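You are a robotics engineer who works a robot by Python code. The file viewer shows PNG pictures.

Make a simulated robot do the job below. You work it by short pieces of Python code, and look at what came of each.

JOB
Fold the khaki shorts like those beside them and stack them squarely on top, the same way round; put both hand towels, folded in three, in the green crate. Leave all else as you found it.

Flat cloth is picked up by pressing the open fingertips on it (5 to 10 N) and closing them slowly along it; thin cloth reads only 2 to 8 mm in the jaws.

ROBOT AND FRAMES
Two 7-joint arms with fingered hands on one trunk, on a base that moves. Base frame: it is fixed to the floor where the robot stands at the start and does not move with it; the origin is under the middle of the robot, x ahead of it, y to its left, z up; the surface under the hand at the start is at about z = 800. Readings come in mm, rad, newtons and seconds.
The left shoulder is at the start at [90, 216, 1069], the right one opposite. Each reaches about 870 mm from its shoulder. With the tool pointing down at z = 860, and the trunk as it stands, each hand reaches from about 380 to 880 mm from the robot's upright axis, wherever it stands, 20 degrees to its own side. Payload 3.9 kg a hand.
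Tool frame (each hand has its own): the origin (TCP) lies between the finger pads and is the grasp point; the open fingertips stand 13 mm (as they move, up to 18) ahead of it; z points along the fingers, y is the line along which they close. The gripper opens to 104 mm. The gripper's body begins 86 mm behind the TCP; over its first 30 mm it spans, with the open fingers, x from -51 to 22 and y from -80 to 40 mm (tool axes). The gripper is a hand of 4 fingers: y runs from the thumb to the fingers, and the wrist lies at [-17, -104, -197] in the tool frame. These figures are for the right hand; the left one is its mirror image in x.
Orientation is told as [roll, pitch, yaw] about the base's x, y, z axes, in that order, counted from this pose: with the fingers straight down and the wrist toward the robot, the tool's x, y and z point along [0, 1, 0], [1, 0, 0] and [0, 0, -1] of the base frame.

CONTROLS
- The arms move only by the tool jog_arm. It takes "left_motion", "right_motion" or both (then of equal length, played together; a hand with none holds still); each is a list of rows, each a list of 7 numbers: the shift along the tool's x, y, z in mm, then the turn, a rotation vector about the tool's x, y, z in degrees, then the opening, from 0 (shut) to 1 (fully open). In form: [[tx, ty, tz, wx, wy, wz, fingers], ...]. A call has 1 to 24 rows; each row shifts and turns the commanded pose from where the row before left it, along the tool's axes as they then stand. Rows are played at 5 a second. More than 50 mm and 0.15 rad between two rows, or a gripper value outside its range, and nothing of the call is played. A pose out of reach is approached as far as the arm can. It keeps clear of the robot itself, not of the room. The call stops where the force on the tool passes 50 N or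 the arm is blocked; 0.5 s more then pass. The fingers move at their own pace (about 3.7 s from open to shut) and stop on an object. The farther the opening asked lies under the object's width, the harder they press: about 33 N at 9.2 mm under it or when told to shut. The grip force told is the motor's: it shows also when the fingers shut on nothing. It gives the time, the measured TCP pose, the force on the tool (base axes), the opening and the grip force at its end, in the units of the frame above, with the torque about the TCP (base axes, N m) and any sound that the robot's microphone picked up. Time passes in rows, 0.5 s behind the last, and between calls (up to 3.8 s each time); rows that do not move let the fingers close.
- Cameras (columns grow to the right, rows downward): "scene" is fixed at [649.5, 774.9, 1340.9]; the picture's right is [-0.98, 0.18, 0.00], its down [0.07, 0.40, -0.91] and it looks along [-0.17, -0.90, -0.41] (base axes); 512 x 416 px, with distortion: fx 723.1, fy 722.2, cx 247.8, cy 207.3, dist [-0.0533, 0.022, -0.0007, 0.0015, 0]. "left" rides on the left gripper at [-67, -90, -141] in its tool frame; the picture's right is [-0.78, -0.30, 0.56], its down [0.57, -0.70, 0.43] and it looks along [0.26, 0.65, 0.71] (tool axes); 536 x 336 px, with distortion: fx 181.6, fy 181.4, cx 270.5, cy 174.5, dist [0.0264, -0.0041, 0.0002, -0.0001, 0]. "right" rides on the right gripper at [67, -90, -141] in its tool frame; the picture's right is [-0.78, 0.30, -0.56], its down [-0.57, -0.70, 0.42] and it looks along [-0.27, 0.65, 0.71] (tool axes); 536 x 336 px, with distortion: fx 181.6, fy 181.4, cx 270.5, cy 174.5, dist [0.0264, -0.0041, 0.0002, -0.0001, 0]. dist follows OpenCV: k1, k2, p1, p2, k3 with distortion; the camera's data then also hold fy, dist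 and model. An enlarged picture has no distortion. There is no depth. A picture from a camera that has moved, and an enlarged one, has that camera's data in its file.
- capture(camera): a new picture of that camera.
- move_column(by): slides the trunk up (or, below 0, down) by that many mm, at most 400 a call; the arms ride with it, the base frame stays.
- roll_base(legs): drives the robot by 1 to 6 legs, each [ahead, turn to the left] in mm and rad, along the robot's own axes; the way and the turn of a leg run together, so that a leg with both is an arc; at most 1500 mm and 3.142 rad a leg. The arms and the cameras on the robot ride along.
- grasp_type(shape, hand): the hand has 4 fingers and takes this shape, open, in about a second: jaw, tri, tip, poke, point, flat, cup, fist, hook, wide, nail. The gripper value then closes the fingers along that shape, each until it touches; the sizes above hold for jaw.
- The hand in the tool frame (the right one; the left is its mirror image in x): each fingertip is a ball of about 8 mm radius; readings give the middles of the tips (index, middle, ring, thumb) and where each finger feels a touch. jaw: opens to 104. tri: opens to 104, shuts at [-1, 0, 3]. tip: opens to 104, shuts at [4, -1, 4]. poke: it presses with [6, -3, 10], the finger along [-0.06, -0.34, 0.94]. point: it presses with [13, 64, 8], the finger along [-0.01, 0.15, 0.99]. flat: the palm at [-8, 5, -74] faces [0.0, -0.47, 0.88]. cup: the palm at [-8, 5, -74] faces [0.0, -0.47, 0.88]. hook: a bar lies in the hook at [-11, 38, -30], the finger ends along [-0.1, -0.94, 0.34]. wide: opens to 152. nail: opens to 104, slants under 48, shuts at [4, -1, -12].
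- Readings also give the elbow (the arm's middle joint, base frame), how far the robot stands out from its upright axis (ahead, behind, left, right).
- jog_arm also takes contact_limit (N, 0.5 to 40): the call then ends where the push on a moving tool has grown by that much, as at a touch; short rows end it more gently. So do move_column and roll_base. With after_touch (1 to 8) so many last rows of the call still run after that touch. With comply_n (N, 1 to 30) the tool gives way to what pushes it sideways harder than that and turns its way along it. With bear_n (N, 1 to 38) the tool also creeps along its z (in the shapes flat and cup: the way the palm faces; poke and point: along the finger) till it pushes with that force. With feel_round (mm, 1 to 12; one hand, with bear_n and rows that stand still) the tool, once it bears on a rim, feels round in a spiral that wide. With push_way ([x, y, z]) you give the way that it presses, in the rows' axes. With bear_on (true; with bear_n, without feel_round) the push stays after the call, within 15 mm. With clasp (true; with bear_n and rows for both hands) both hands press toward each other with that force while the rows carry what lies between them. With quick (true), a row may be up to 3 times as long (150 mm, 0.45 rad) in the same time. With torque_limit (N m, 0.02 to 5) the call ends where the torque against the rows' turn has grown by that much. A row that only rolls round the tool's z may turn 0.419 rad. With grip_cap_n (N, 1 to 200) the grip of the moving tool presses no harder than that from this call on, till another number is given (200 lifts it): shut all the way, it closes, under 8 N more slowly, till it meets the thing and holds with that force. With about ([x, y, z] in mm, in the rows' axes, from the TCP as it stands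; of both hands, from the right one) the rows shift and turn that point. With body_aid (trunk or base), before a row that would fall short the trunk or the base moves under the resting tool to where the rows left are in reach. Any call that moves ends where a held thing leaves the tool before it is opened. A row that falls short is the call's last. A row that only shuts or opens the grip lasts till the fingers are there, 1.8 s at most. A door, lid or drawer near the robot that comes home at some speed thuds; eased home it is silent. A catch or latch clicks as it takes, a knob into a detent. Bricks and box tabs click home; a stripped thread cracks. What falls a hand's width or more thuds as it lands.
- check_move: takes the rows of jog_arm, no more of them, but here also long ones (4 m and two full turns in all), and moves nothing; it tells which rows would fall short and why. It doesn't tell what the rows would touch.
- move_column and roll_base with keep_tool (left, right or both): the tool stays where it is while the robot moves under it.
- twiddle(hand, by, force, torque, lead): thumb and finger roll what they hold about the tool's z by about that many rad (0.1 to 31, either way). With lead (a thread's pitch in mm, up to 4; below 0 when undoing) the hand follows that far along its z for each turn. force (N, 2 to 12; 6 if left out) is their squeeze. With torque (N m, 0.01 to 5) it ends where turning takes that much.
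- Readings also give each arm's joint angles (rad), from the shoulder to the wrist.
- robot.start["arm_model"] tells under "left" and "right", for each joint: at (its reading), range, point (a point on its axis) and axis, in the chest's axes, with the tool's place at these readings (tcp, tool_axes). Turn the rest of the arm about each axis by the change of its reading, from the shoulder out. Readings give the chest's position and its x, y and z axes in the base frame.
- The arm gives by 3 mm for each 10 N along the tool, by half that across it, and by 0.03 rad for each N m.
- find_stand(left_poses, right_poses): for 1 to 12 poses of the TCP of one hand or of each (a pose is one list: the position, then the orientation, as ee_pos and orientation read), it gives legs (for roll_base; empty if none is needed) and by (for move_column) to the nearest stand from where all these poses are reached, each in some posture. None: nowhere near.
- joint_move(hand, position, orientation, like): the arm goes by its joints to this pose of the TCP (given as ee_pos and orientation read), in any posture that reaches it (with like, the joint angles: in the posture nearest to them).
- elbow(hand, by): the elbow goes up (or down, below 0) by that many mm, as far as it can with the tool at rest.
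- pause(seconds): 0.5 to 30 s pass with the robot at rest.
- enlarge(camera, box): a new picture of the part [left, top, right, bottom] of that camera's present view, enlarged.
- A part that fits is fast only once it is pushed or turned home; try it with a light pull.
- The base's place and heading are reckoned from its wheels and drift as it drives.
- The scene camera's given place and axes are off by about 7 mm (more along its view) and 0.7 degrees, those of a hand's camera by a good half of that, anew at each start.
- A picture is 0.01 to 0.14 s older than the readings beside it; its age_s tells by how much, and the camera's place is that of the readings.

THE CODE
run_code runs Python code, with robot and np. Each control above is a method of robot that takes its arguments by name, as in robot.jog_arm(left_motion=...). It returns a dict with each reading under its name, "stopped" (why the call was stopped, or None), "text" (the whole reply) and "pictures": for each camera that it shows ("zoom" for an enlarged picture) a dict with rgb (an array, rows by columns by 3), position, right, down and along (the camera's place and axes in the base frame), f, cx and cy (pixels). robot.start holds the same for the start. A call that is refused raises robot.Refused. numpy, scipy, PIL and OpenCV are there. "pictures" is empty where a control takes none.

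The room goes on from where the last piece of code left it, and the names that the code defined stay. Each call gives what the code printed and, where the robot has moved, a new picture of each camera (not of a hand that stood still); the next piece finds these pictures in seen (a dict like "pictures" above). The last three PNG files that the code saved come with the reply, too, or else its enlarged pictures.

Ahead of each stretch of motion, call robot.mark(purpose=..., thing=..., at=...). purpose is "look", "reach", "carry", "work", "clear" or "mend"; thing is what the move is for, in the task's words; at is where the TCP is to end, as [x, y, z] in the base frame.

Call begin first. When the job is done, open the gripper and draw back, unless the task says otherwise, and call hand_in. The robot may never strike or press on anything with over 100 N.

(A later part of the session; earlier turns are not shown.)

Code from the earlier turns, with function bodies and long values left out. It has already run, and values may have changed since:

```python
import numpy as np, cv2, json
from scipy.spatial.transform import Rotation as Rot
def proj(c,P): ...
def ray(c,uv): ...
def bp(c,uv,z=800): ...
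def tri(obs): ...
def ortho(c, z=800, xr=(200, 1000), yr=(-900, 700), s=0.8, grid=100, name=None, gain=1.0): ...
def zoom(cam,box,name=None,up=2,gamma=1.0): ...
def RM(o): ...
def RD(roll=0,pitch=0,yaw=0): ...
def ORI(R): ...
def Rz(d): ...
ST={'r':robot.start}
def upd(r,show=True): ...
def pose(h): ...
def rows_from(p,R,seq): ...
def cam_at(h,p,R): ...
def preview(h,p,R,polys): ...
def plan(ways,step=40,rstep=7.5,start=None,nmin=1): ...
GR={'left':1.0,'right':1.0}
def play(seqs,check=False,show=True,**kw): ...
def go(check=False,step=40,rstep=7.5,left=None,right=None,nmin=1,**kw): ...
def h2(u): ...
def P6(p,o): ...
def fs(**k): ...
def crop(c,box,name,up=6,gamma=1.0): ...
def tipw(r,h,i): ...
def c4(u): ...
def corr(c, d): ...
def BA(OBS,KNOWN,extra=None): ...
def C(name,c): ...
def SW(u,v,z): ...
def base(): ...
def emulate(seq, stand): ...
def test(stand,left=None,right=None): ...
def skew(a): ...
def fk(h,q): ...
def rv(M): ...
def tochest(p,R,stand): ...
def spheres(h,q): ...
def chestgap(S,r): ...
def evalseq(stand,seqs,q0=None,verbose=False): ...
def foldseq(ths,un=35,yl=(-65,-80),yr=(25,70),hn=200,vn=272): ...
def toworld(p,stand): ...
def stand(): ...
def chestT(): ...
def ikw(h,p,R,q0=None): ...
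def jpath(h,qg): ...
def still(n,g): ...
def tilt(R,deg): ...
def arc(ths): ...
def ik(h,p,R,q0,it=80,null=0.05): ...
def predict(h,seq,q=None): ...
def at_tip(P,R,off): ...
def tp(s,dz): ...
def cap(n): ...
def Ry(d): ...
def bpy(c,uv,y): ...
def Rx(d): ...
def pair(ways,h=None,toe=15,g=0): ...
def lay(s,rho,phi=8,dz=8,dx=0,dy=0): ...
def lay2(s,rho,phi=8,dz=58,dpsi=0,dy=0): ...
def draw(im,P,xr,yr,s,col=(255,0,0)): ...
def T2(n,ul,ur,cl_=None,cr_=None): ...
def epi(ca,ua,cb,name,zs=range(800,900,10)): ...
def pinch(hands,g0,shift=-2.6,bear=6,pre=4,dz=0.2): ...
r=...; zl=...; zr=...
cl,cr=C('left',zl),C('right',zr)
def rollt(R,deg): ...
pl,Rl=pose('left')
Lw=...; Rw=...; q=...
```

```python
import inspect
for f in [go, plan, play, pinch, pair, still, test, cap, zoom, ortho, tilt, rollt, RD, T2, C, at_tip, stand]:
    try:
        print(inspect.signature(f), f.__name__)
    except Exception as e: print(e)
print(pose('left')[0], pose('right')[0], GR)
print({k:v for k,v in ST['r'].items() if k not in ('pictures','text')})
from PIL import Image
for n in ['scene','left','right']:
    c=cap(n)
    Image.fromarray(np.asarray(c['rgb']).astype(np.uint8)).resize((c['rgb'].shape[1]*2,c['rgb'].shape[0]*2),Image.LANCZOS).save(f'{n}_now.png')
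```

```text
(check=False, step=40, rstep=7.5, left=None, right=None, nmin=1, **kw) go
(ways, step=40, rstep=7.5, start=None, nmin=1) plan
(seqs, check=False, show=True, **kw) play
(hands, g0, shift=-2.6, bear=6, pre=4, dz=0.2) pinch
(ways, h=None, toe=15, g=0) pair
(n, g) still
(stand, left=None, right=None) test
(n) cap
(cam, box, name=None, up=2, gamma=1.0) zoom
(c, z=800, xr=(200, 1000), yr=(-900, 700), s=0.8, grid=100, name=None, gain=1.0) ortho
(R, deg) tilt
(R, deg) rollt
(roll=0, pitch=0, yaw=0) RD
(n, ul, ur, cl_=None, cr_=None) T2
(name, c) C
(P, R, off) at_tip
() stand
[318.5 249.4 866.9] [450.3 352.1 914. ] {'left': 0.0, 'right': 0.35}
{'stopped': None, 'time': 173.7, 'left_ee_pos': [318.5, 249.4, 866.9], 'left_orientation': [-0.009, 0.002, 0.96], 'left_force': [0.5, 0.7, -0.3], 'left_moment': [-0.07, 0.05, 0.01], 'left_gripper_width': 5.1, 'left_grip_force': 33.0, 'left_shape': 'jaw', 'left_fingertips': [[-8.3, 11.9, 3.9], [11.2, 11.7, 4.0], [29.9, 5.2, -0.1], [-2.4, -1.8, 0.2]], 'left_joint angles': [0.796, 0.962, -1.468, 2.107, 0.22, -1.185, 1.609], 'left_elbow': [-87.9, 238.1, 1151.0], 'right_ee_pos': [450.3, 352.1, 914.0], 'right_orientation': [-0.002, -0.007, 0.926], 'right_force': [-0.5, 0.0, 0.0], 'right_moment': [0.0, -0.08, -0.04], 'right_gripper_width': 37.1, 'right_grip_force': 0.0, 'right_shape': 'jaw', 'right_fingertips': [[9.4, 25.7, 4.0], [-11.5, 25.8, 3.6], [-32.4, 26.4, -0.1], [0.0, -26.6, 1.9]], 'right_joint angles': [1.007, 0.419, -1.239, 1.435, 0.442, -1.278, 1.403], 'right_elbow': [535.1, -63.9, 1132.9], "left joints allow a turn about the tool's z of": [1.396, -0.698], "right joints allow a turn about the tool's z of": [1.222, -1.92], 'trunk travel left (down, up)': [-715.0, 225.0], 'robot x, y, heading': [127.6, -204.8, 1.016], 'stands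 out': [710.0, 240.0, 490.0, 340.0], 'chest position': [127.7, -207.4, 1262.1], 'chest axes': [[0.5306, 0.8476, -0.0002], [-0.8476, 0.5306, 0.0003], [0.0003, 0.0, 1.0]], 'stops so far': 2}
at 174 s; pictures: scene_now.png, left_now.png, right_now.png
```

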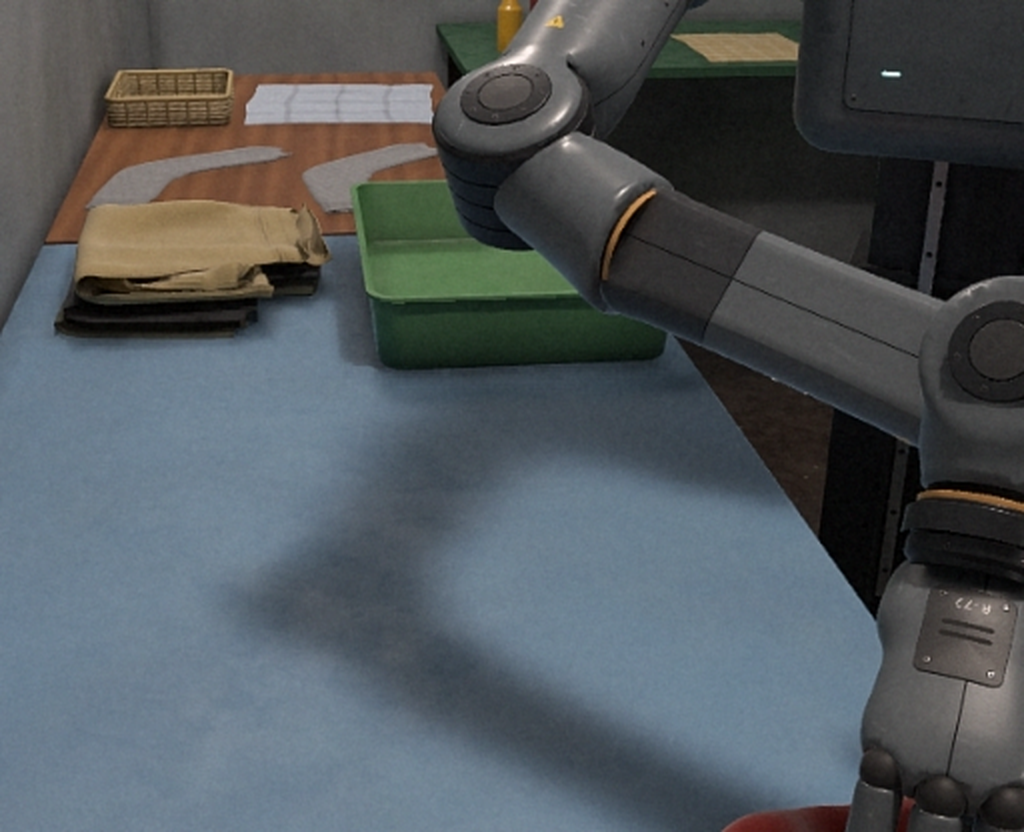

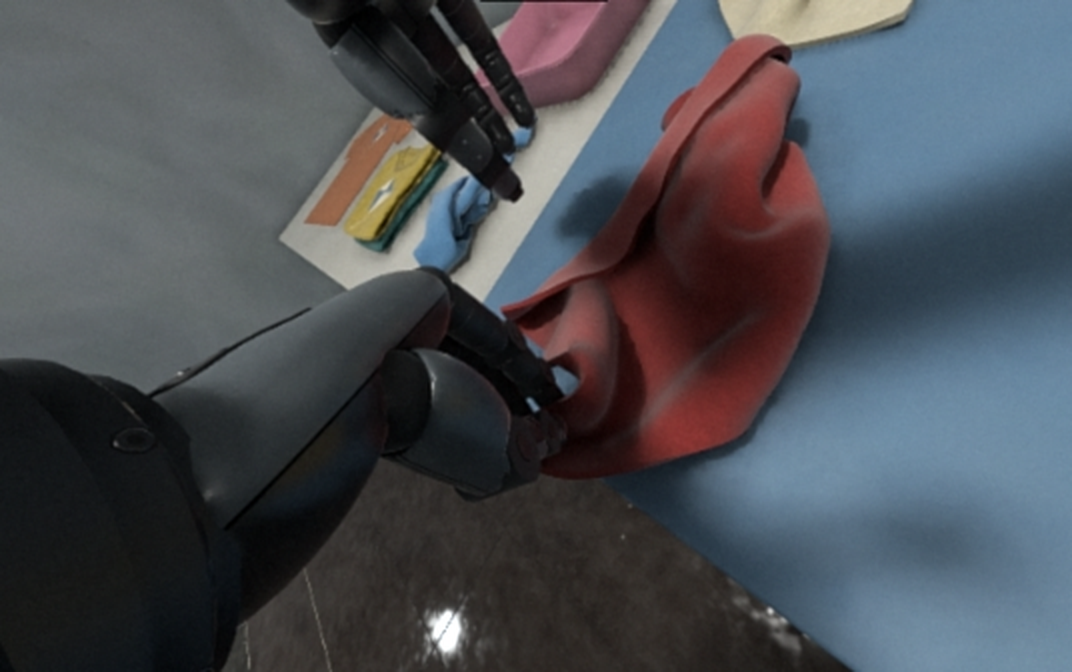

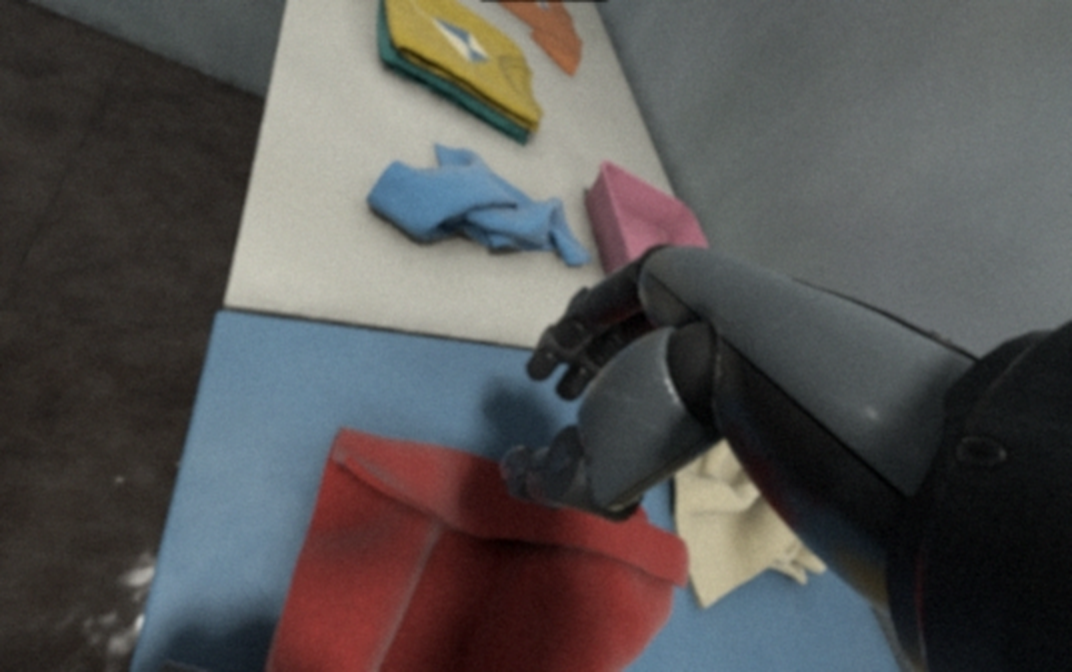

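```python
pl,Rl=pose('left'); pr,Rr=pose('right')
RL=tilt(RD(0,0,55),-35)
RR=RD(0,0,65)
print(RL.round(2))
res=go(check=True,left=[(pl+np.array([-3,-4,0]),tilt(RD(0,0,55),-25),0),(pl+np.array([-5,-8,0]),RL,0)],
   right=[(np.array([392,352,890.]),RD(0,0,62),0.37),(np.array([391,354,827.]),RR,0.37)],step=25)
print(res if not isinstance(res,dict) else res.get('text'))
cl=C('left',cap('left')); cr=C('right',cap('right'))
z1=zoom('right',(130,190,290,300),'zr.png',gamma=0.8)
z2=zoom('left',(220,110,340,210),'zl.png',gamma=0.8)
```

```text
[[-0.82  0.47  0.33]
 [ 0.57  0.67  0.47]
 [ 0.    0.57 -0.82]]
6 rows; every row is in reach
left fingertips at the last pose, as now bent (base frame): [[326.0, 246.0, 871.0], [311.0, 257.0, 871.0], [291.0, 262.0, 871.0], [313.0, 238.0, 866.0]]
right fingertips at the last pose, as now bent (base frame): [[394.0, 381.0, 823.0], [412.0, 373.0, 823.0], [431.0, 364.0, 827.0], [380.0, 330.0, 825.0]]
every row is in reach
left fingertips at the last pose, as now bent (base frame): [[326.0, 246.0, 871.0], [311.0, 257.0, 871.0], [291.0, 262.0, 871.0], [313.0, 238.0, 866.0]]
right fingertips at the last pose, as now bent (base frame): [[394.0, 381.0, 823.0], [412.0, 373.0, 823.0], [431.0, 364.0, 827.0], [380.0, 330.0, 825.0]]
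at 174 s; pictures: scene, zr.png, zl.png
```

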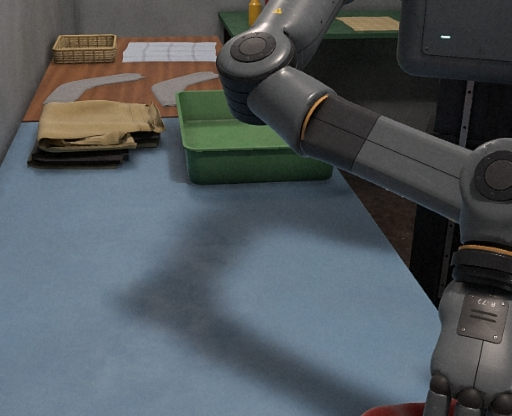

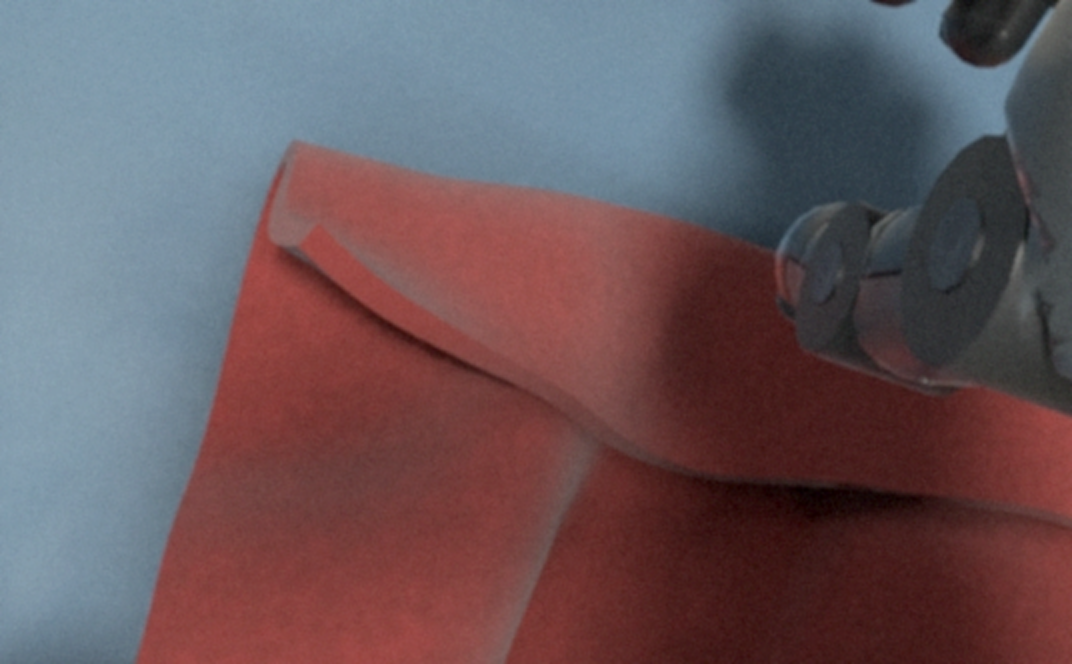

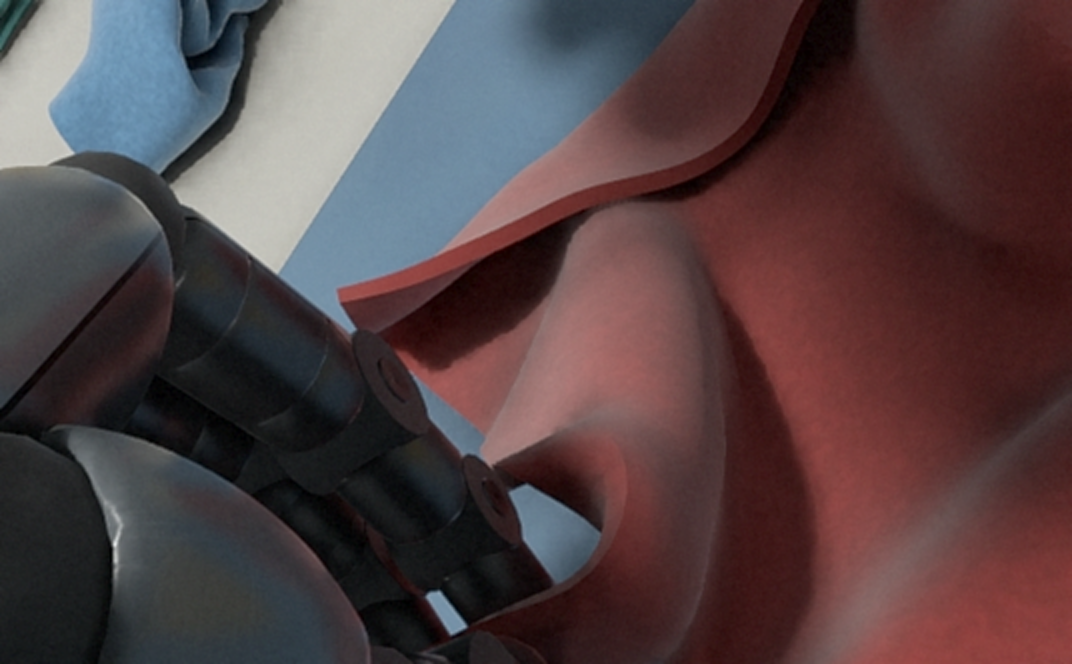

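```python
robot.mark(purpose="reach", thing="red hand towel, second corner", at=[391,354,827])
r=go(left=[(pl+np.array([-3,-4,0]),tilt(RD(0,0,55),-25),0),(pl+np.array([-5,-8,0]),RL,0)],
   right=[(np.array([392,352,890.]),RD(0,0,62),0.37),(np.array([391,354,827.]),RR,0.37)],step=25)
cl=C('left',cap('left')); cr=C('right',cap('right'))
z1=zoom('right',(190,130,350,240),'zr.png',gamma=0.7)
z2=zoom('left',(220,70,360,210),'zl.png',gamma=0.7)
```

```text
t 176.5 stopped: None
  left [312.5, 240.8, 866.7] [0.1, -34.8, 55.3] F [0.7, 0.6, 0.7] w 4.7 gf 32.5
  right [390.5, 353.9, 827.1] [-0.2, 0.3, 64.9] F [-0.4, 0.0, 0.3] w 38.6 gf 0.1
at 177 s; pictures: scene, right, left, zr.png, zl.png
```

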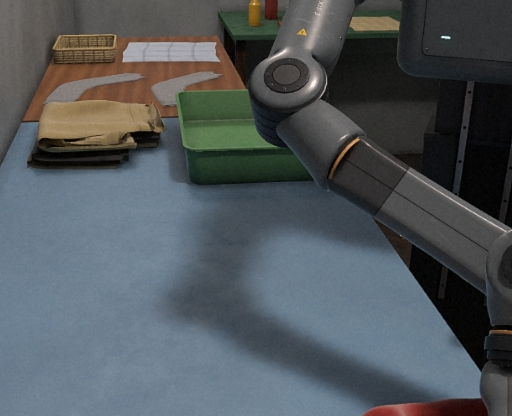

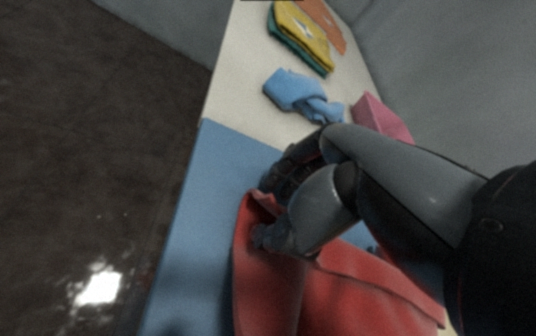

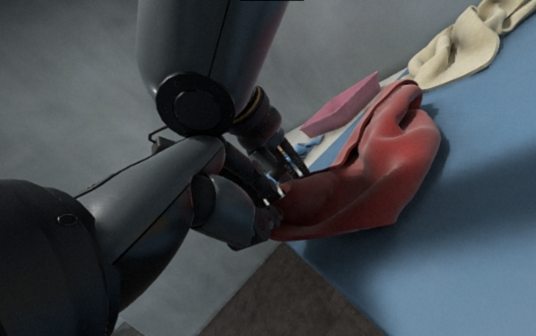

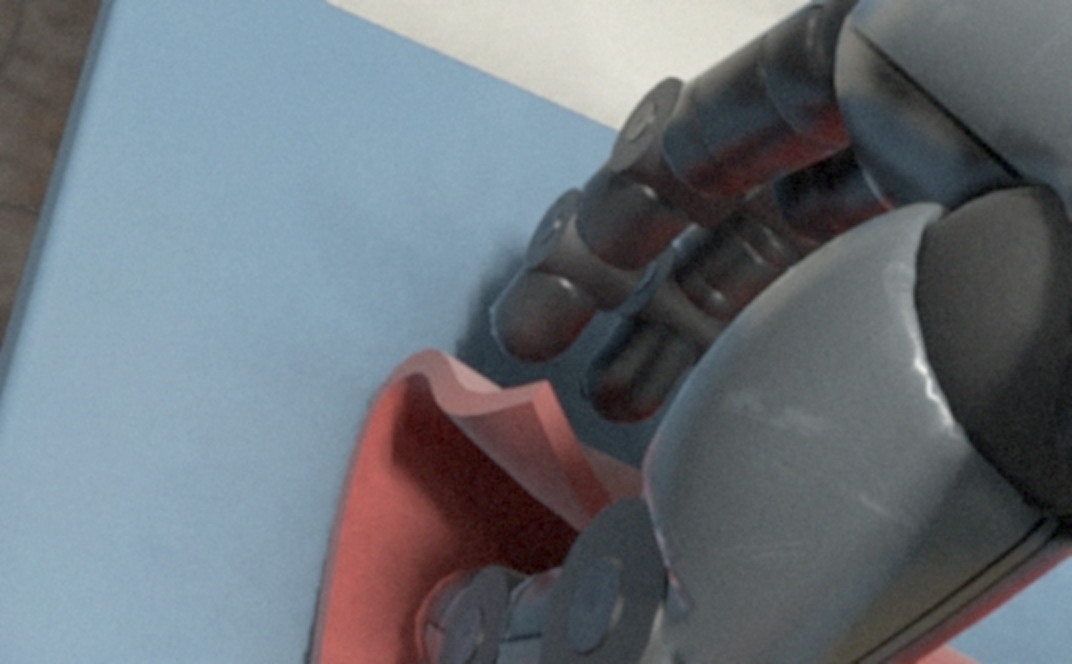

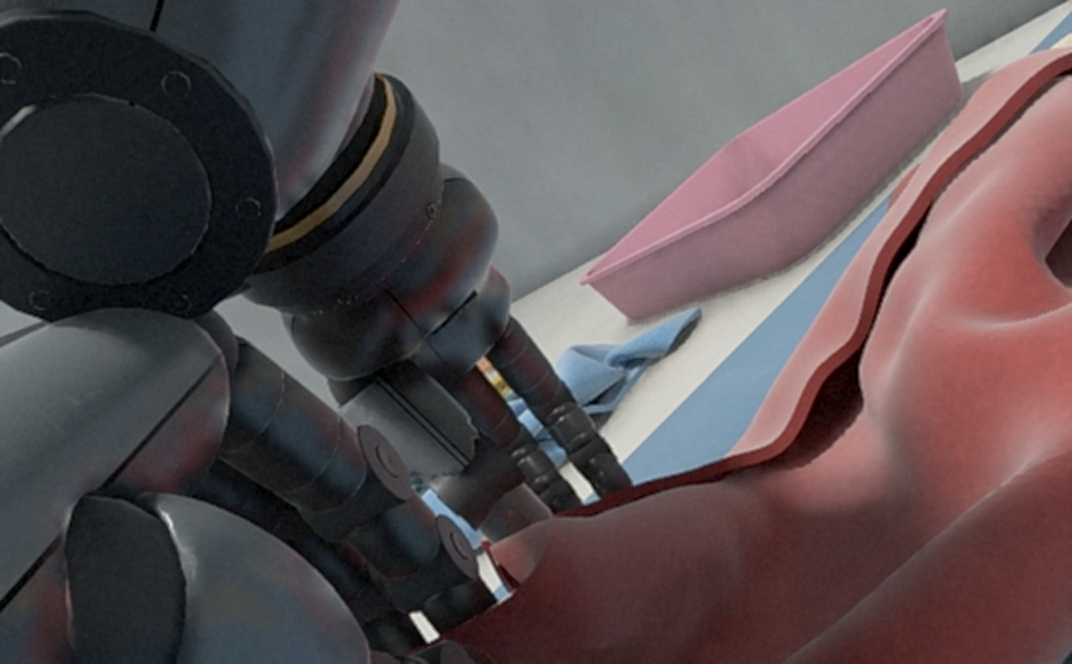

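```python
robot.mark(purpose="work", thing="red hand towel, second corner", at=[395,363,824])
gs=[0.32,0.27,0.22,0.17,0.12,0.06,0.0,0.0,0.0]
rows=[[0,1.4 if i<7 else 0,0.5 if i<6 else 0,0,0,0,g] for i,g in enumerate(gs)]
r=robot.jog_arm(right_motion=rows); upd(r); GR['right']=0.0
print(r['text'][:900])
cl=C('left',cap('left')); cr=C('right',cap('right'))
z1=zoom('right',(200,150,340,260),'zr.png',gamma=0.7)
```

```text
t 179.0 stopped: None
  left [312.7, 241.0, 866.8] [0.1, -34.7, 55.3] F [0.2, 0.5, 0.5] w 4.7 gf 33.1
  right [394.2, 363.2, 824.1] [-0.1, 0.3, 64.8] F [-0.4, 0.6, 0.0] w 7.0 gf 32.7
time: 179.0
left_ee_pos: [312.7, 241.0, 866.8]
left_orientation: [0.002, -0.605, 0.965]
left_force: [0.2, 0.5, 0.5]
left_mean force: [0.26, 0.5, 0.56]
left_moment: [-0.13, 0.07, -0.03]
left_gripper_width: 4.7
left_grip_force: 33.1
left_shape: jaw
left_fingertips: [[-8.3, 11.9, 3.9], [11.2, 11.7, 4.0], [29.9, 5.2, -0.1], [-2.4, -1.8, 0.2]]
left_joint angles: [-0.129, 0.557, -0.876, 1.894, -1.065, -0.824, 1.539]
left_elbow: [-148.9, 24.0, 1004.1]
right_ee_pos: [394.2, 363.2, 824.1]
right_orientation: [-0.002, 0.005, 1.131]
right_force: [-0.4, 0.6, 0.0]
right_mean force: [-0.25, 0.3, 0.11]
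right_moment: [-0.07, -0.06, -0.05]
right_gripper_width: 7.0
right_grip_force: 32.7
right_shape: jaw
right_fingertips: [[7.7, 10.2, 2.9], [-11.3, 10.8, 3.3], [-30.3, 6.1, 1.0], [1.8, -6.5, 0.0]]
right_joint angles: [1.028, 0.281, -1.47, 1.21, 0.445, -0.983, 1.408]
right_elbow: [501.0, -44.0, 1121.0]
right
at 179 s; pictures: scene, right, zr.png
```

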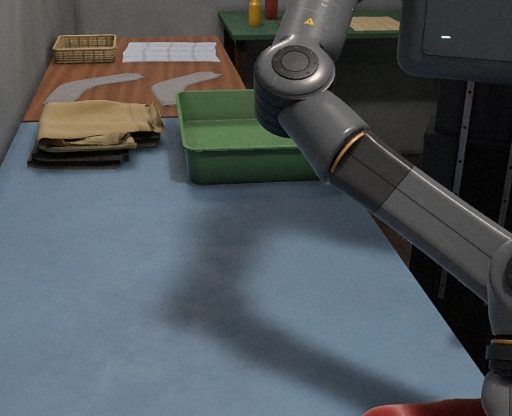

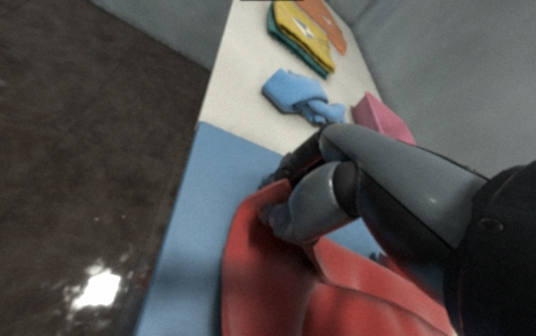

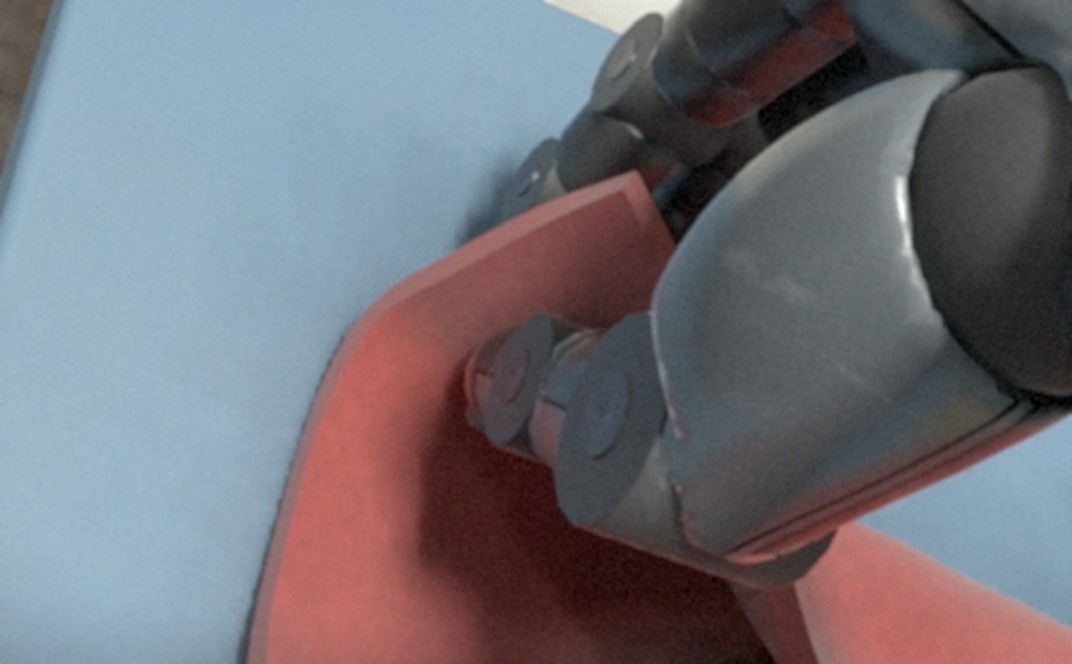

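```python
print(stand())
bx,by,bh=127.7,-207.4,58.0
A=np.array([np.cos(np.radians(bh)),np.sin(np.radians(bh)),0]); Lf=np.array([-A[1],A[0],0])
def rp(a,l,z): return np.array([bx,by,0])+a*A+l*Lf+np.array([0,0,z])
w=pair([(rp(520,0,1130),58,35,0,90)],h=90,toe=15)
for h in w: print(h,[(x[0].round(0),ORI(x[1]),x[2]) for x in w[h]])
pl,Rl=pose('left'); pr,Rr=pose('right')
wl=[(rp(480,105,905),tilt(RD(0,0,50),-35),0),(rp(500,115,1000),tilt(RD(0,0,45),-35),0)]+w['left']
wr=[(rp(625,45,890),tilt(RD(0,0,68),-10),0),(rp(590,-40,1000),tilt(RD(0,0,72),-25),0)]+w['right']
res=go(check=True,left=wl,right=wr,step=35)
```

```text
(127.6, -204.8, np.float64(58.097920426265475), 214.4000000000001)
left [(array([ 327.,  281., 1130.]), array([ 0.17928122, -0.5872001 ,  0.69615584]), 0)]
right [(array([ 480.,  186., 1130.]), array([-0.17928122, -0.5872001 ,  1.3284261 ]), 0)]
11 rows; every row is in reach
left fingertips at the last pose, as now bent (base frame): [[341.0, 283.0, 1133.0], [328.0, 296.0, 1136.0], [309.0, 304.0, 1138.0], [326.0, 277.0, 1129.0]]
right fingertips at the last pose, as now bent (base frame): [[477.0, 197.0, 1132.0], [495.0, 192.0, 1135.0], [511.0, 181.0, 1137.0], [479.0, 180.0, 1126.0]]
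at 179 s; pictures: scene
```

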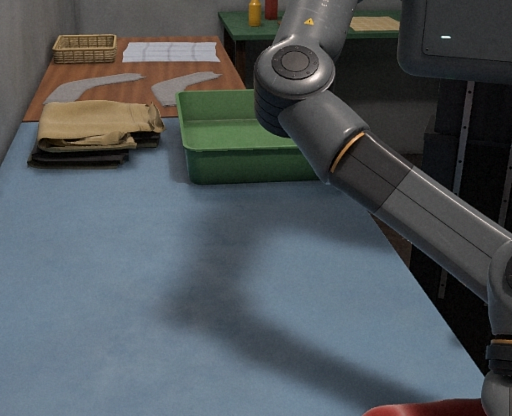

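```python
robot.mark(purpose="carry", thing="red hand towel", at=[404,233,1130])
r=go(left=wl,right=wr,step=35)
cl=C('left',cap('left')); cr=C('right',cap('right'))
for n,c in (('left',cl),('right',cr)):
    Image.fromarray(np.asarray(c['rgb']).astype(np.uint8)).resize((1072,672),Image.LANCZOS).save(f'{n}_now.png')
```

```text
t 181.9 stopped: None
  left [326.7, 279.7, 1131.4] [10.7, -33.9, 39.4] F [0.5, 0.4, 0.5] w 4.7 gf 33.2
  right [480.9, 185.3, 1129.9] [-9.9, -33.8, 76.2] F [-0.6, 0.0, -0.4] w 0.0 gf 32.9
at 182 s; pictures: scene, right, left, left_now.png, right_now.png
```

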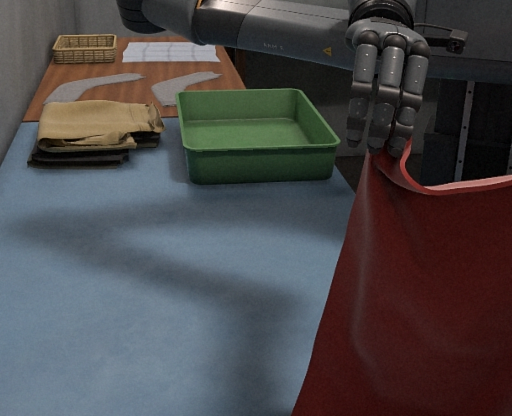

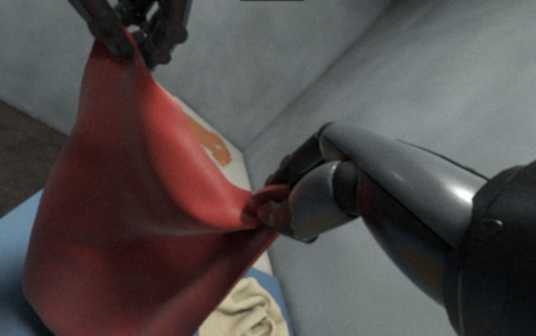

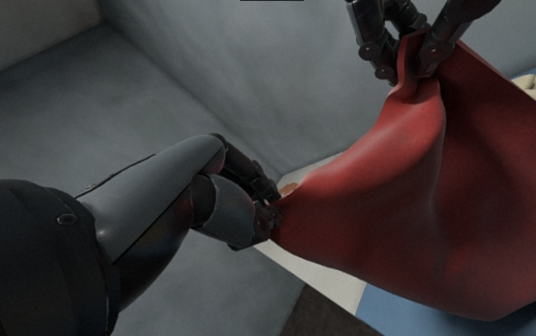

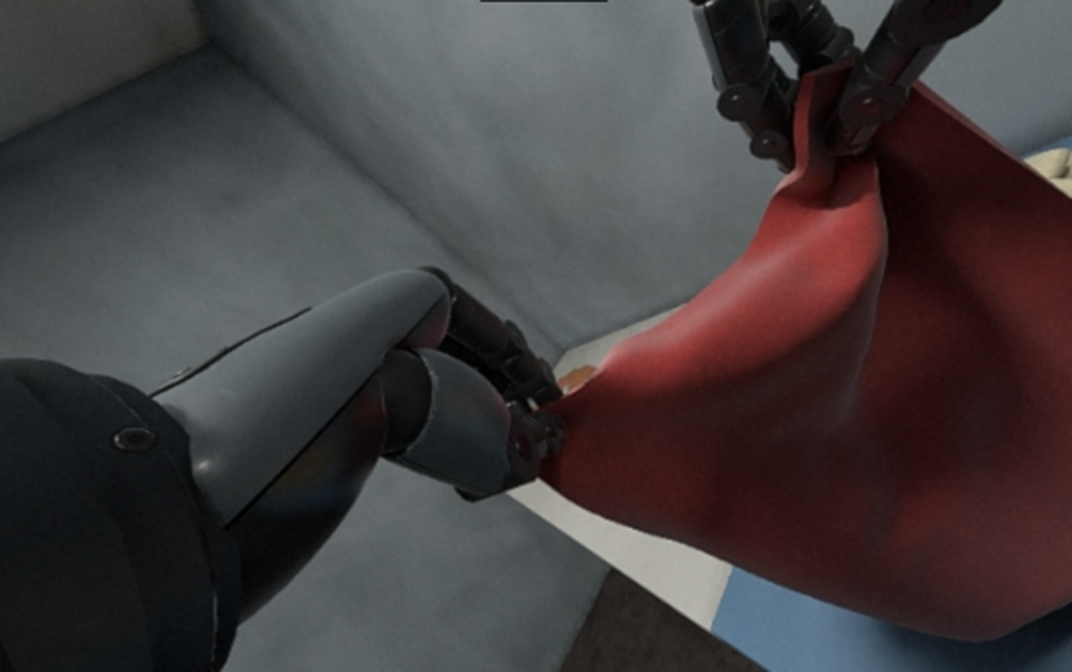

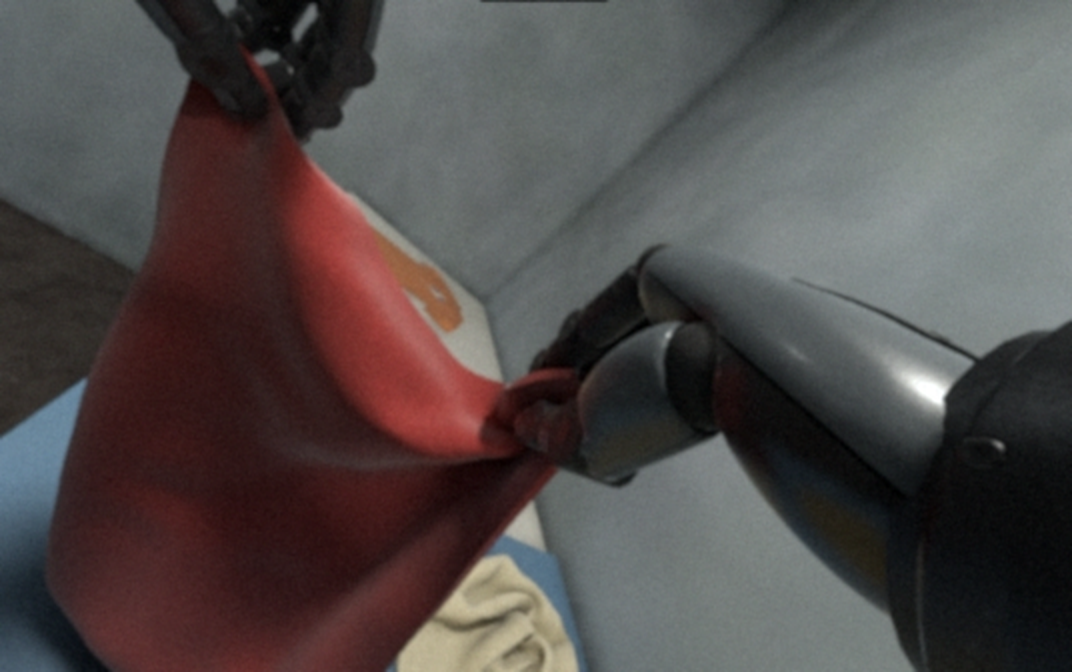

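```python
print(r['text'][r['text'].find('right_ee_pos'):][:900])
z1=zoom('left',(330,0,490,130),'zl.png',gamma=0.6)
z2=zoom('right',(60,0,220,110),'zr.png',gamma=0.6)
z3=zoom('scene',(332,90,512,240),'zs.png',gamma=0.7)
```

```text
right_ee_pos: [480.9, 185.3, 1129.9]
right_orientation: [-0.173, -0.59, 1.33]
right_force: [-0.6, 0.0, -0.4]
right_moment: [0.03, -0.04, -0.08]
right_gripper_width: 0.0
right_grip_force: 32.9
right_shape: jaw
right_fingertips: [[7.7, 10.2, 5.5], [-11.4, 10.4, 4.8], [-30.4, 2.4, 1.0], [1.8, -6.3, 0.9]]
right_joint angles: [0.754, 1.234, -1.072, 2.512, -0.058, -1.236, 1.361]
right_elbow: [644.0, -263.0, 1206.0]
left joints allow a turn about the tool's z of: [5.236, -1.047]
right joints allow a turn about the tool's z of: [0.873, -5.236]
trunk travel left (down, up): [-715.0, 225.0]
robot x, y, heading: [127.6, -204.8, 1.014]
stands out: [550.0, 240.0, 500.0, 530.0]
chest position: [127.1, -207.0, 1262.0]
chest axes: [[0.5307, 0.8476, -0.0002], [-0.8476, 0.5307, -0.0001], [0.0, 0.0002, 1.0]]
stops so far: 2
at 183 s; pictures: zl.png, zr.png, zs.png
```

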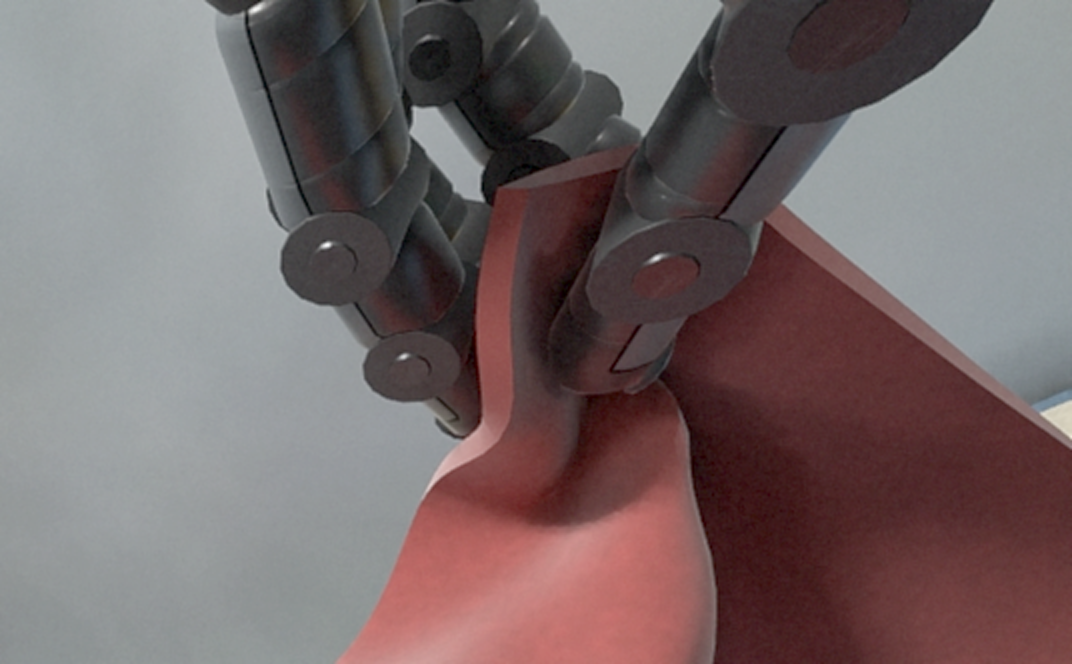

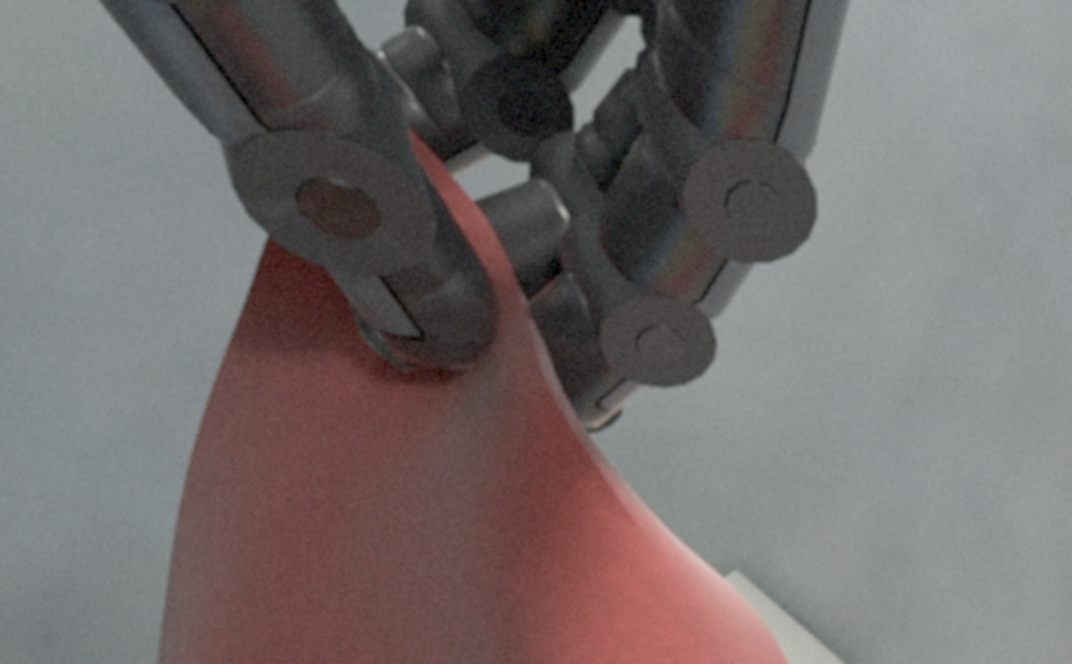

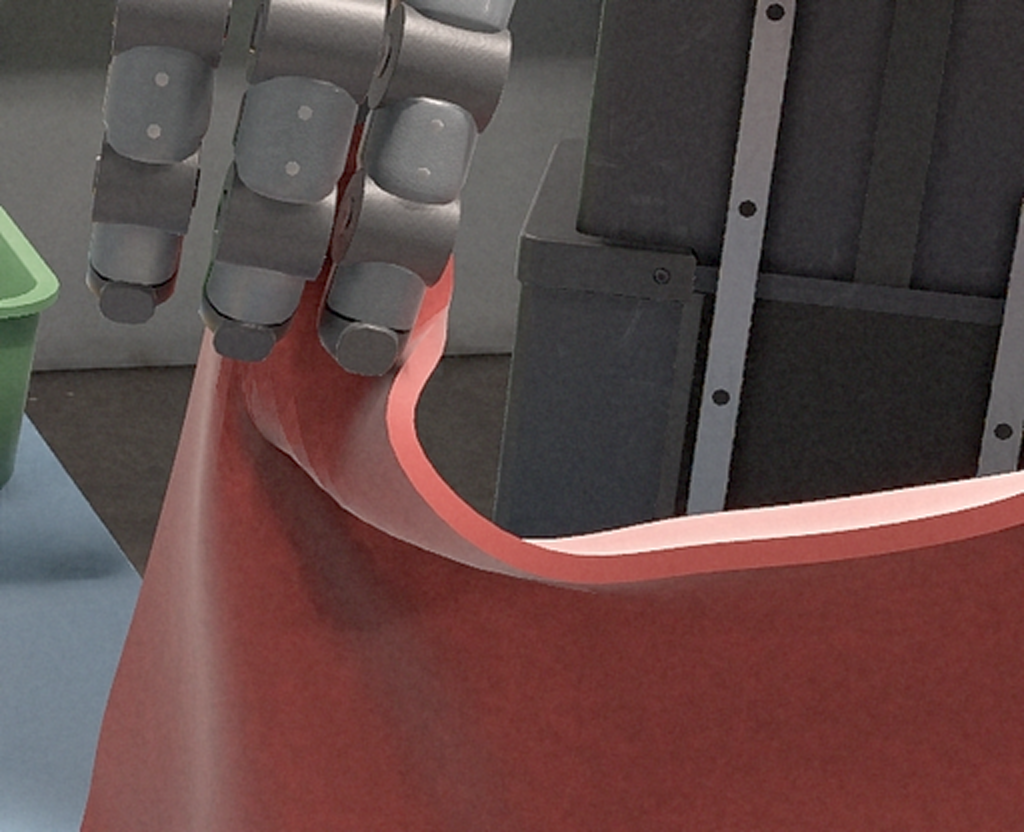

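```python
def edge_pts(c,pts): return [np.array(p,float)/2 for p in pts]
# top edge silhouettes (2x picture coordinates)
EL=[(803,76),(797,120),(795,168),(777,190),(762,222),(735,265),(690,302),(640,332),(610,356),(595,380),(560,400),(537,408)]
ER=[(245,52),(270,88),(290,130),(320,170),(360,205),(390,260),(420,310),(450,355),(480,378),(505,385),(520,376),(548,368),(578,370)]
from scipy.interpolate import interp1d
def dens(P,n=200):
    P=np.array(P,float)/2; s=np.r_[0,np.cumsum(np.linalg.norm(np.diff(P,axis=0),axis=1))]
    return interp1d(s,P,axis=0)(np.linspace(0,s[-1],n))
def ray(c,uv):
    p=np.array(c['position'],float); q=bp(c,uv,0.0); d=q-p
    d=d/np.linalg.norm(d)
    if d@np.array(c['along'])<0: d=-d
    return p,d
def mid(p1,d1,p2,d2):
    Am=np.array([d1,-d2]).T; t=np.linalg.lstsq(Am,p2-p1,rcond=None)[0]
    a=p1+t[0]*d1;b=p2+t[1]*d2
    return (a+b)/2,np.linalg.norm(a-b)
DR=dens(ER); RRs=[ray(cr,u) for u in DR]
for u in EL:
    p,d=ray(cl,np.array(u)/2)
    res=[mid(p,d,*x) for x in RRs]
    e=np.array([x[1] for x in res])
    idx=[i for i in range(1,len(e)-1) if e[i]<e[i-1] and e[i]<=e[i+1] and e[i]<6]
    print(u,[(i,res[i][0].round(0),round(e[i],1)) for i in idx])
print(bp(cl,(495,319),800),bp(cr,(25,290),800))
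```

```text
Traceback (most recent call last):
  File "code2", line 23, in bp
    d=ray(c,uv); p=np.asarray(c['position'])
  File "code93", line 10, in ray
    p=np.array(c['position'],float); q=bp(c,uv,0.0); d=q-p
                                       ~~^^^^^^^^^^
  File "code2", line 23, in bp
    d=ray(c,uv); p=np.asarray(c['position'])
  File "code93", line 10, in ray
    p=np.array(c['position'],float); q=bp(c,uv,0.0); d=q-p
                                       ~~^^^^^^^^^^
RecursionError: maximum recursion depth exceeded
at 183 s; pictures: none, as the robot has not moved
```

```python
import cv2, dis
print([k for k in cl.keys()])
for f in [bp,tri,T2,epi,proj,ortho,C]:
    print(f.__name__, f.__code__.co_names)
def ray(c,uv):
    K=np.array([[c['f'],0,c['cx']],[0,c.get('fy',c['f']) or c['f'],c['cy']],[0,0,1.]])
    dist=np.array(c['dist'],float) if c.get('dist') is not None else np.zeros(5)
    n=cv2.undistortPoints(np.array([[uv]],float),K,dist)[0,0]
    d=n[0]*np.array(c['right'])+n[1]*np.array(c['down'])+np.array(c['along'])
    return d/np.linalg.norm(d)
q=bp(cl,(495,319),800); print(q,proj(cl,q))
def _ry(c,uv): return np.array(c['position'],float),ray(c,uv)
RRs=[_ry(cr,u) for u in DR]
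for u in EL:
    p,d=_ry(cl,np.array(u)/2)
    res=[mid(p,d,*x) for x in RRs]
    e=np.array([x[1] for x in res])
    idx=[i for i in range(1,len(e)-1) if e[i]<e[i-1] and e[i]<=e[i+1] and e[i]<6]
    print(u,[(i,res[i][0].round(0),round(e[i],1)) for i in idx])
print(bp(cl,(495,319),800),bp(cr,(25,290),800))
```

```text
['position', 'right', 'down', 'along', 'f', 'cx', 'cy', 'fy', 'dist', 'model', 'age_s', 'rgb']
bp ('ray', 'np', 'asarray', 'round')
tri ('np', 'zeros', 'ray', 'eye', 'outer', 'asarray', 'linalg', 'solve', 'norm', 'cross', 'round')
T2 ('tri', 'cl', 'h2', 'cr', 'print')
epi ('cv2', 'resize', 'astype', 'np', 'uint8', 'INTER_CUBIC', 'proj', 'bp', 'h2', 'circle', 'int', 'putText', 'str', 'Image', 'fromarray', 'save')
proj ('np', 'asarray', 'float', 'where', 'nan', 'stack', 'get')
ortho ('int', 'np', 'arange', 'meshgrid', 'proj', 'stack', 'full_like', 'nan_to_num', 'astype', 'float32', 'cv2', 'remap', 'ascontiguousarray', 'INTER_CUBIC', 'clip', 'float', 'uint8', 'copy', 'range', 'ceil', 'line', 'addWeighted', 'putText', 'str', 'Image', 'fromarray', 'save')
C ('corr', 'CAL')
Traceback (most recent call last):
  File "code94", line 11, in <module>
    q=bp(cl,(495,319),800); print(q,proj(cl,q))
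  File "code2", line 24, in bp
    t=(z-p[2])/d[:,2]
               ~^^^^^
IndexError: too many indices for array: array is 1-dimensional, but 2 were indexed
at 183 s; pictures: none, as the robot has not moved
```

```python
def ray(c,uv):
    uv=np.atleast_2d(np.asarray(uv,float))
    K=np.array([[c['f'],0,c['cx']],[0,c.get('fy',c['f']) or c['f'],c['cy']],[0,0,1.]])
    dist=np.array(c['dist'],float) if c.get('dist') is not None else np.zeros(5)
    n=cv2.undistortPoints(uv.reshape(-1,1,2),K,dist)[:,0,:]
    d=n[:,:1]*np.array(c['right'])+n[:,1:]*np.array(c['down'])+np.array(c['along'])
    return d/np.linalg.norm(d,axis=1,keepdims=True)
q=bp(cl,(495,319),800); print(q,proj(cl,q))
print(tri([(cl,(400,38)),(cr,(289,185))]))
def _ry(c,uv): return np.array(c['position'],float),ray(c,uv)[0]
RRs=[_ry(cr,u) for u in DR]
for u in EL:
    p,d=_ry(cl,np.array(u)/2)
    res=[mid(p,d,*x) for x in RRs]
    e=np.array([x[1] for x in res])
    idx=[i for i in range(1,len(e)-1) if e[i]<e[i-1] and e[i]<=e[i+1] and e[i]<6]
    print(u,[(i,res[i][0].round(0),round(e[i],1)) for i in idx])
print(bp(cl,(495,319),800),bp(cr,(25,290),800))
```

```text
[[407.3 257.2 800. ]] [[494.98731232 318.94101813]]
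(array([ 465. ,  174.1, 1158.9]), array([0.4, 0.4]))
(803, 76) []
(797, 120) [(186, array([ 458.,  180., 1148.]), np.float64(0.1))]
(795, 168) [(19, array([ 348.,  146., 1166.]), np.float64(0.0)), (76, array([ 368.,  154., 1160.]), np.float64(1.2)), (173, array([ 459.,  191., 1132.]), np.float64(0.0))]
(777, 190) [(25, array([ 349.,  151., 1164.]), np.float64(0.0)), (76, array([ 368.,  159., 1158.]), np.float64(0.4)), (172, array([ 471.,  207., 1124.]), np.float64(0.4))]
(762, 222) [(55, array([ 358.,  161., 1157.]), np.float64(0.8)), (97, array([ 381.,  173., 1148.]), np.float64(0.1)), (165, array([ 478.,  224., 1111.]), np.float64(0.2))]
(735, 265) [(54, array([ 357.,  172., 1153.]), np.float64(4.0)), (128, array([ 419.,  213., 1122.]), np.float64(0.1)), (153, array([ 475.,  250., 1096.]), np.float64(0.0))]
(690, 302) [(55, array([ 357.,  190., 1148.]), np.float64(3.6)), (118, array([ 418.,  243., 1115.]), np.float64(0.0)), (159, array([ 576.,  384., 1033.]), np.float64(0.3))]
(640, 332) [(53, array([ 356.,  213., 1145.]), np.float64(0.0)), (56, array([ 358.,  216., 1144.]), np.float64(0.0)), (90, array([ 388.,  252., 1127.]), np.float64(0.0)), (168, array([1621., 1723.,  451.]), np.float64(2.4))]
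(610, 356) [(34, array([ 344.,  220., 1147.]), np.float64(0.0)), (65, array([ 365.,  250., 1134.]), np.float64(0.0)), (83, array([ 384.,  280., 1123.]), np.float64(0.1)), (170, array([ -567., -1138.,  1699.]), np.float64(5.0))]
(595, 380) [(55, array([ 356.,  261., 1131.]), np.float64(1.7)), (98, array([ 420.,  375., 1084.]), np.float64(0.1)), (165, array([-136., -616., 1488.]), np.float64(0.3))]
(560, 400) [(30, array([ 337.,  262., 1139.]), np.float64(0.1)), (72, array([ 377.,  356., 1107.]), np.float64(0.1)), (78, array([ 388.,  381., 1098.]), np.float64(0.0)), (171, array([ 121., -245., 1313.]), np.float64(1.2))]
(537, 408) [(3, array([ 323.,  250., 1150.]), np.float64(0.0)), (175, array([ 169., -181., 1277.]), np.float64(1.0))]
[[407.3 257.2 800. ]] [[386.4 266.8 800. ]]
at 183 s; pictures: none, as the robot has not moved
```

```python
robot.mark(purpose="carry", thing="red hand towel", at=[408,240,1350])
w=pair([(rp(528,0,1160),58,35,0,104)],h=104,toe=12)
r=go(**w,step=15)
r=robot.move_column(by=190); upd(r)
cl=C('left',cap('left')); cr=C('right',cap('right'))
for n,c in (('left',cl),('right',cr)):
    Image.fromarray(np.asarray(c['rgb']).astype(np.uint8)).resize((1072,672),Image.LANCZOS).save(f'{n}_now.png')
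```

```text
t 183.9 stopped: None
  left [320.1, 295.4, 1159.9] [8.1, -34.0, 43.3] F [1.6, 0.1, 0.0] w 4.7 gf 33.4
  right [495.5, 185.8, 1159.4] [-8.5, -34.1, 72.5] F [-1.6, 0.6, 0.0] w 0.0 gf 32.5
t 186.8 stopped: None
  left [320.3, 296.4, 1348.2] [8.2, -34.0, 43.3] F [1.2, 0.0, -0.2] w 4.7 gf 32.9
  right [496.2, 185.8, 1348.7] [-8.6, -34.1, 72.5] F [-1.1, 0.5, -0.4] w 0.0 gf 33.4
at 187 s; pictures: scene, right, left, left_now.png, right_now.png
```

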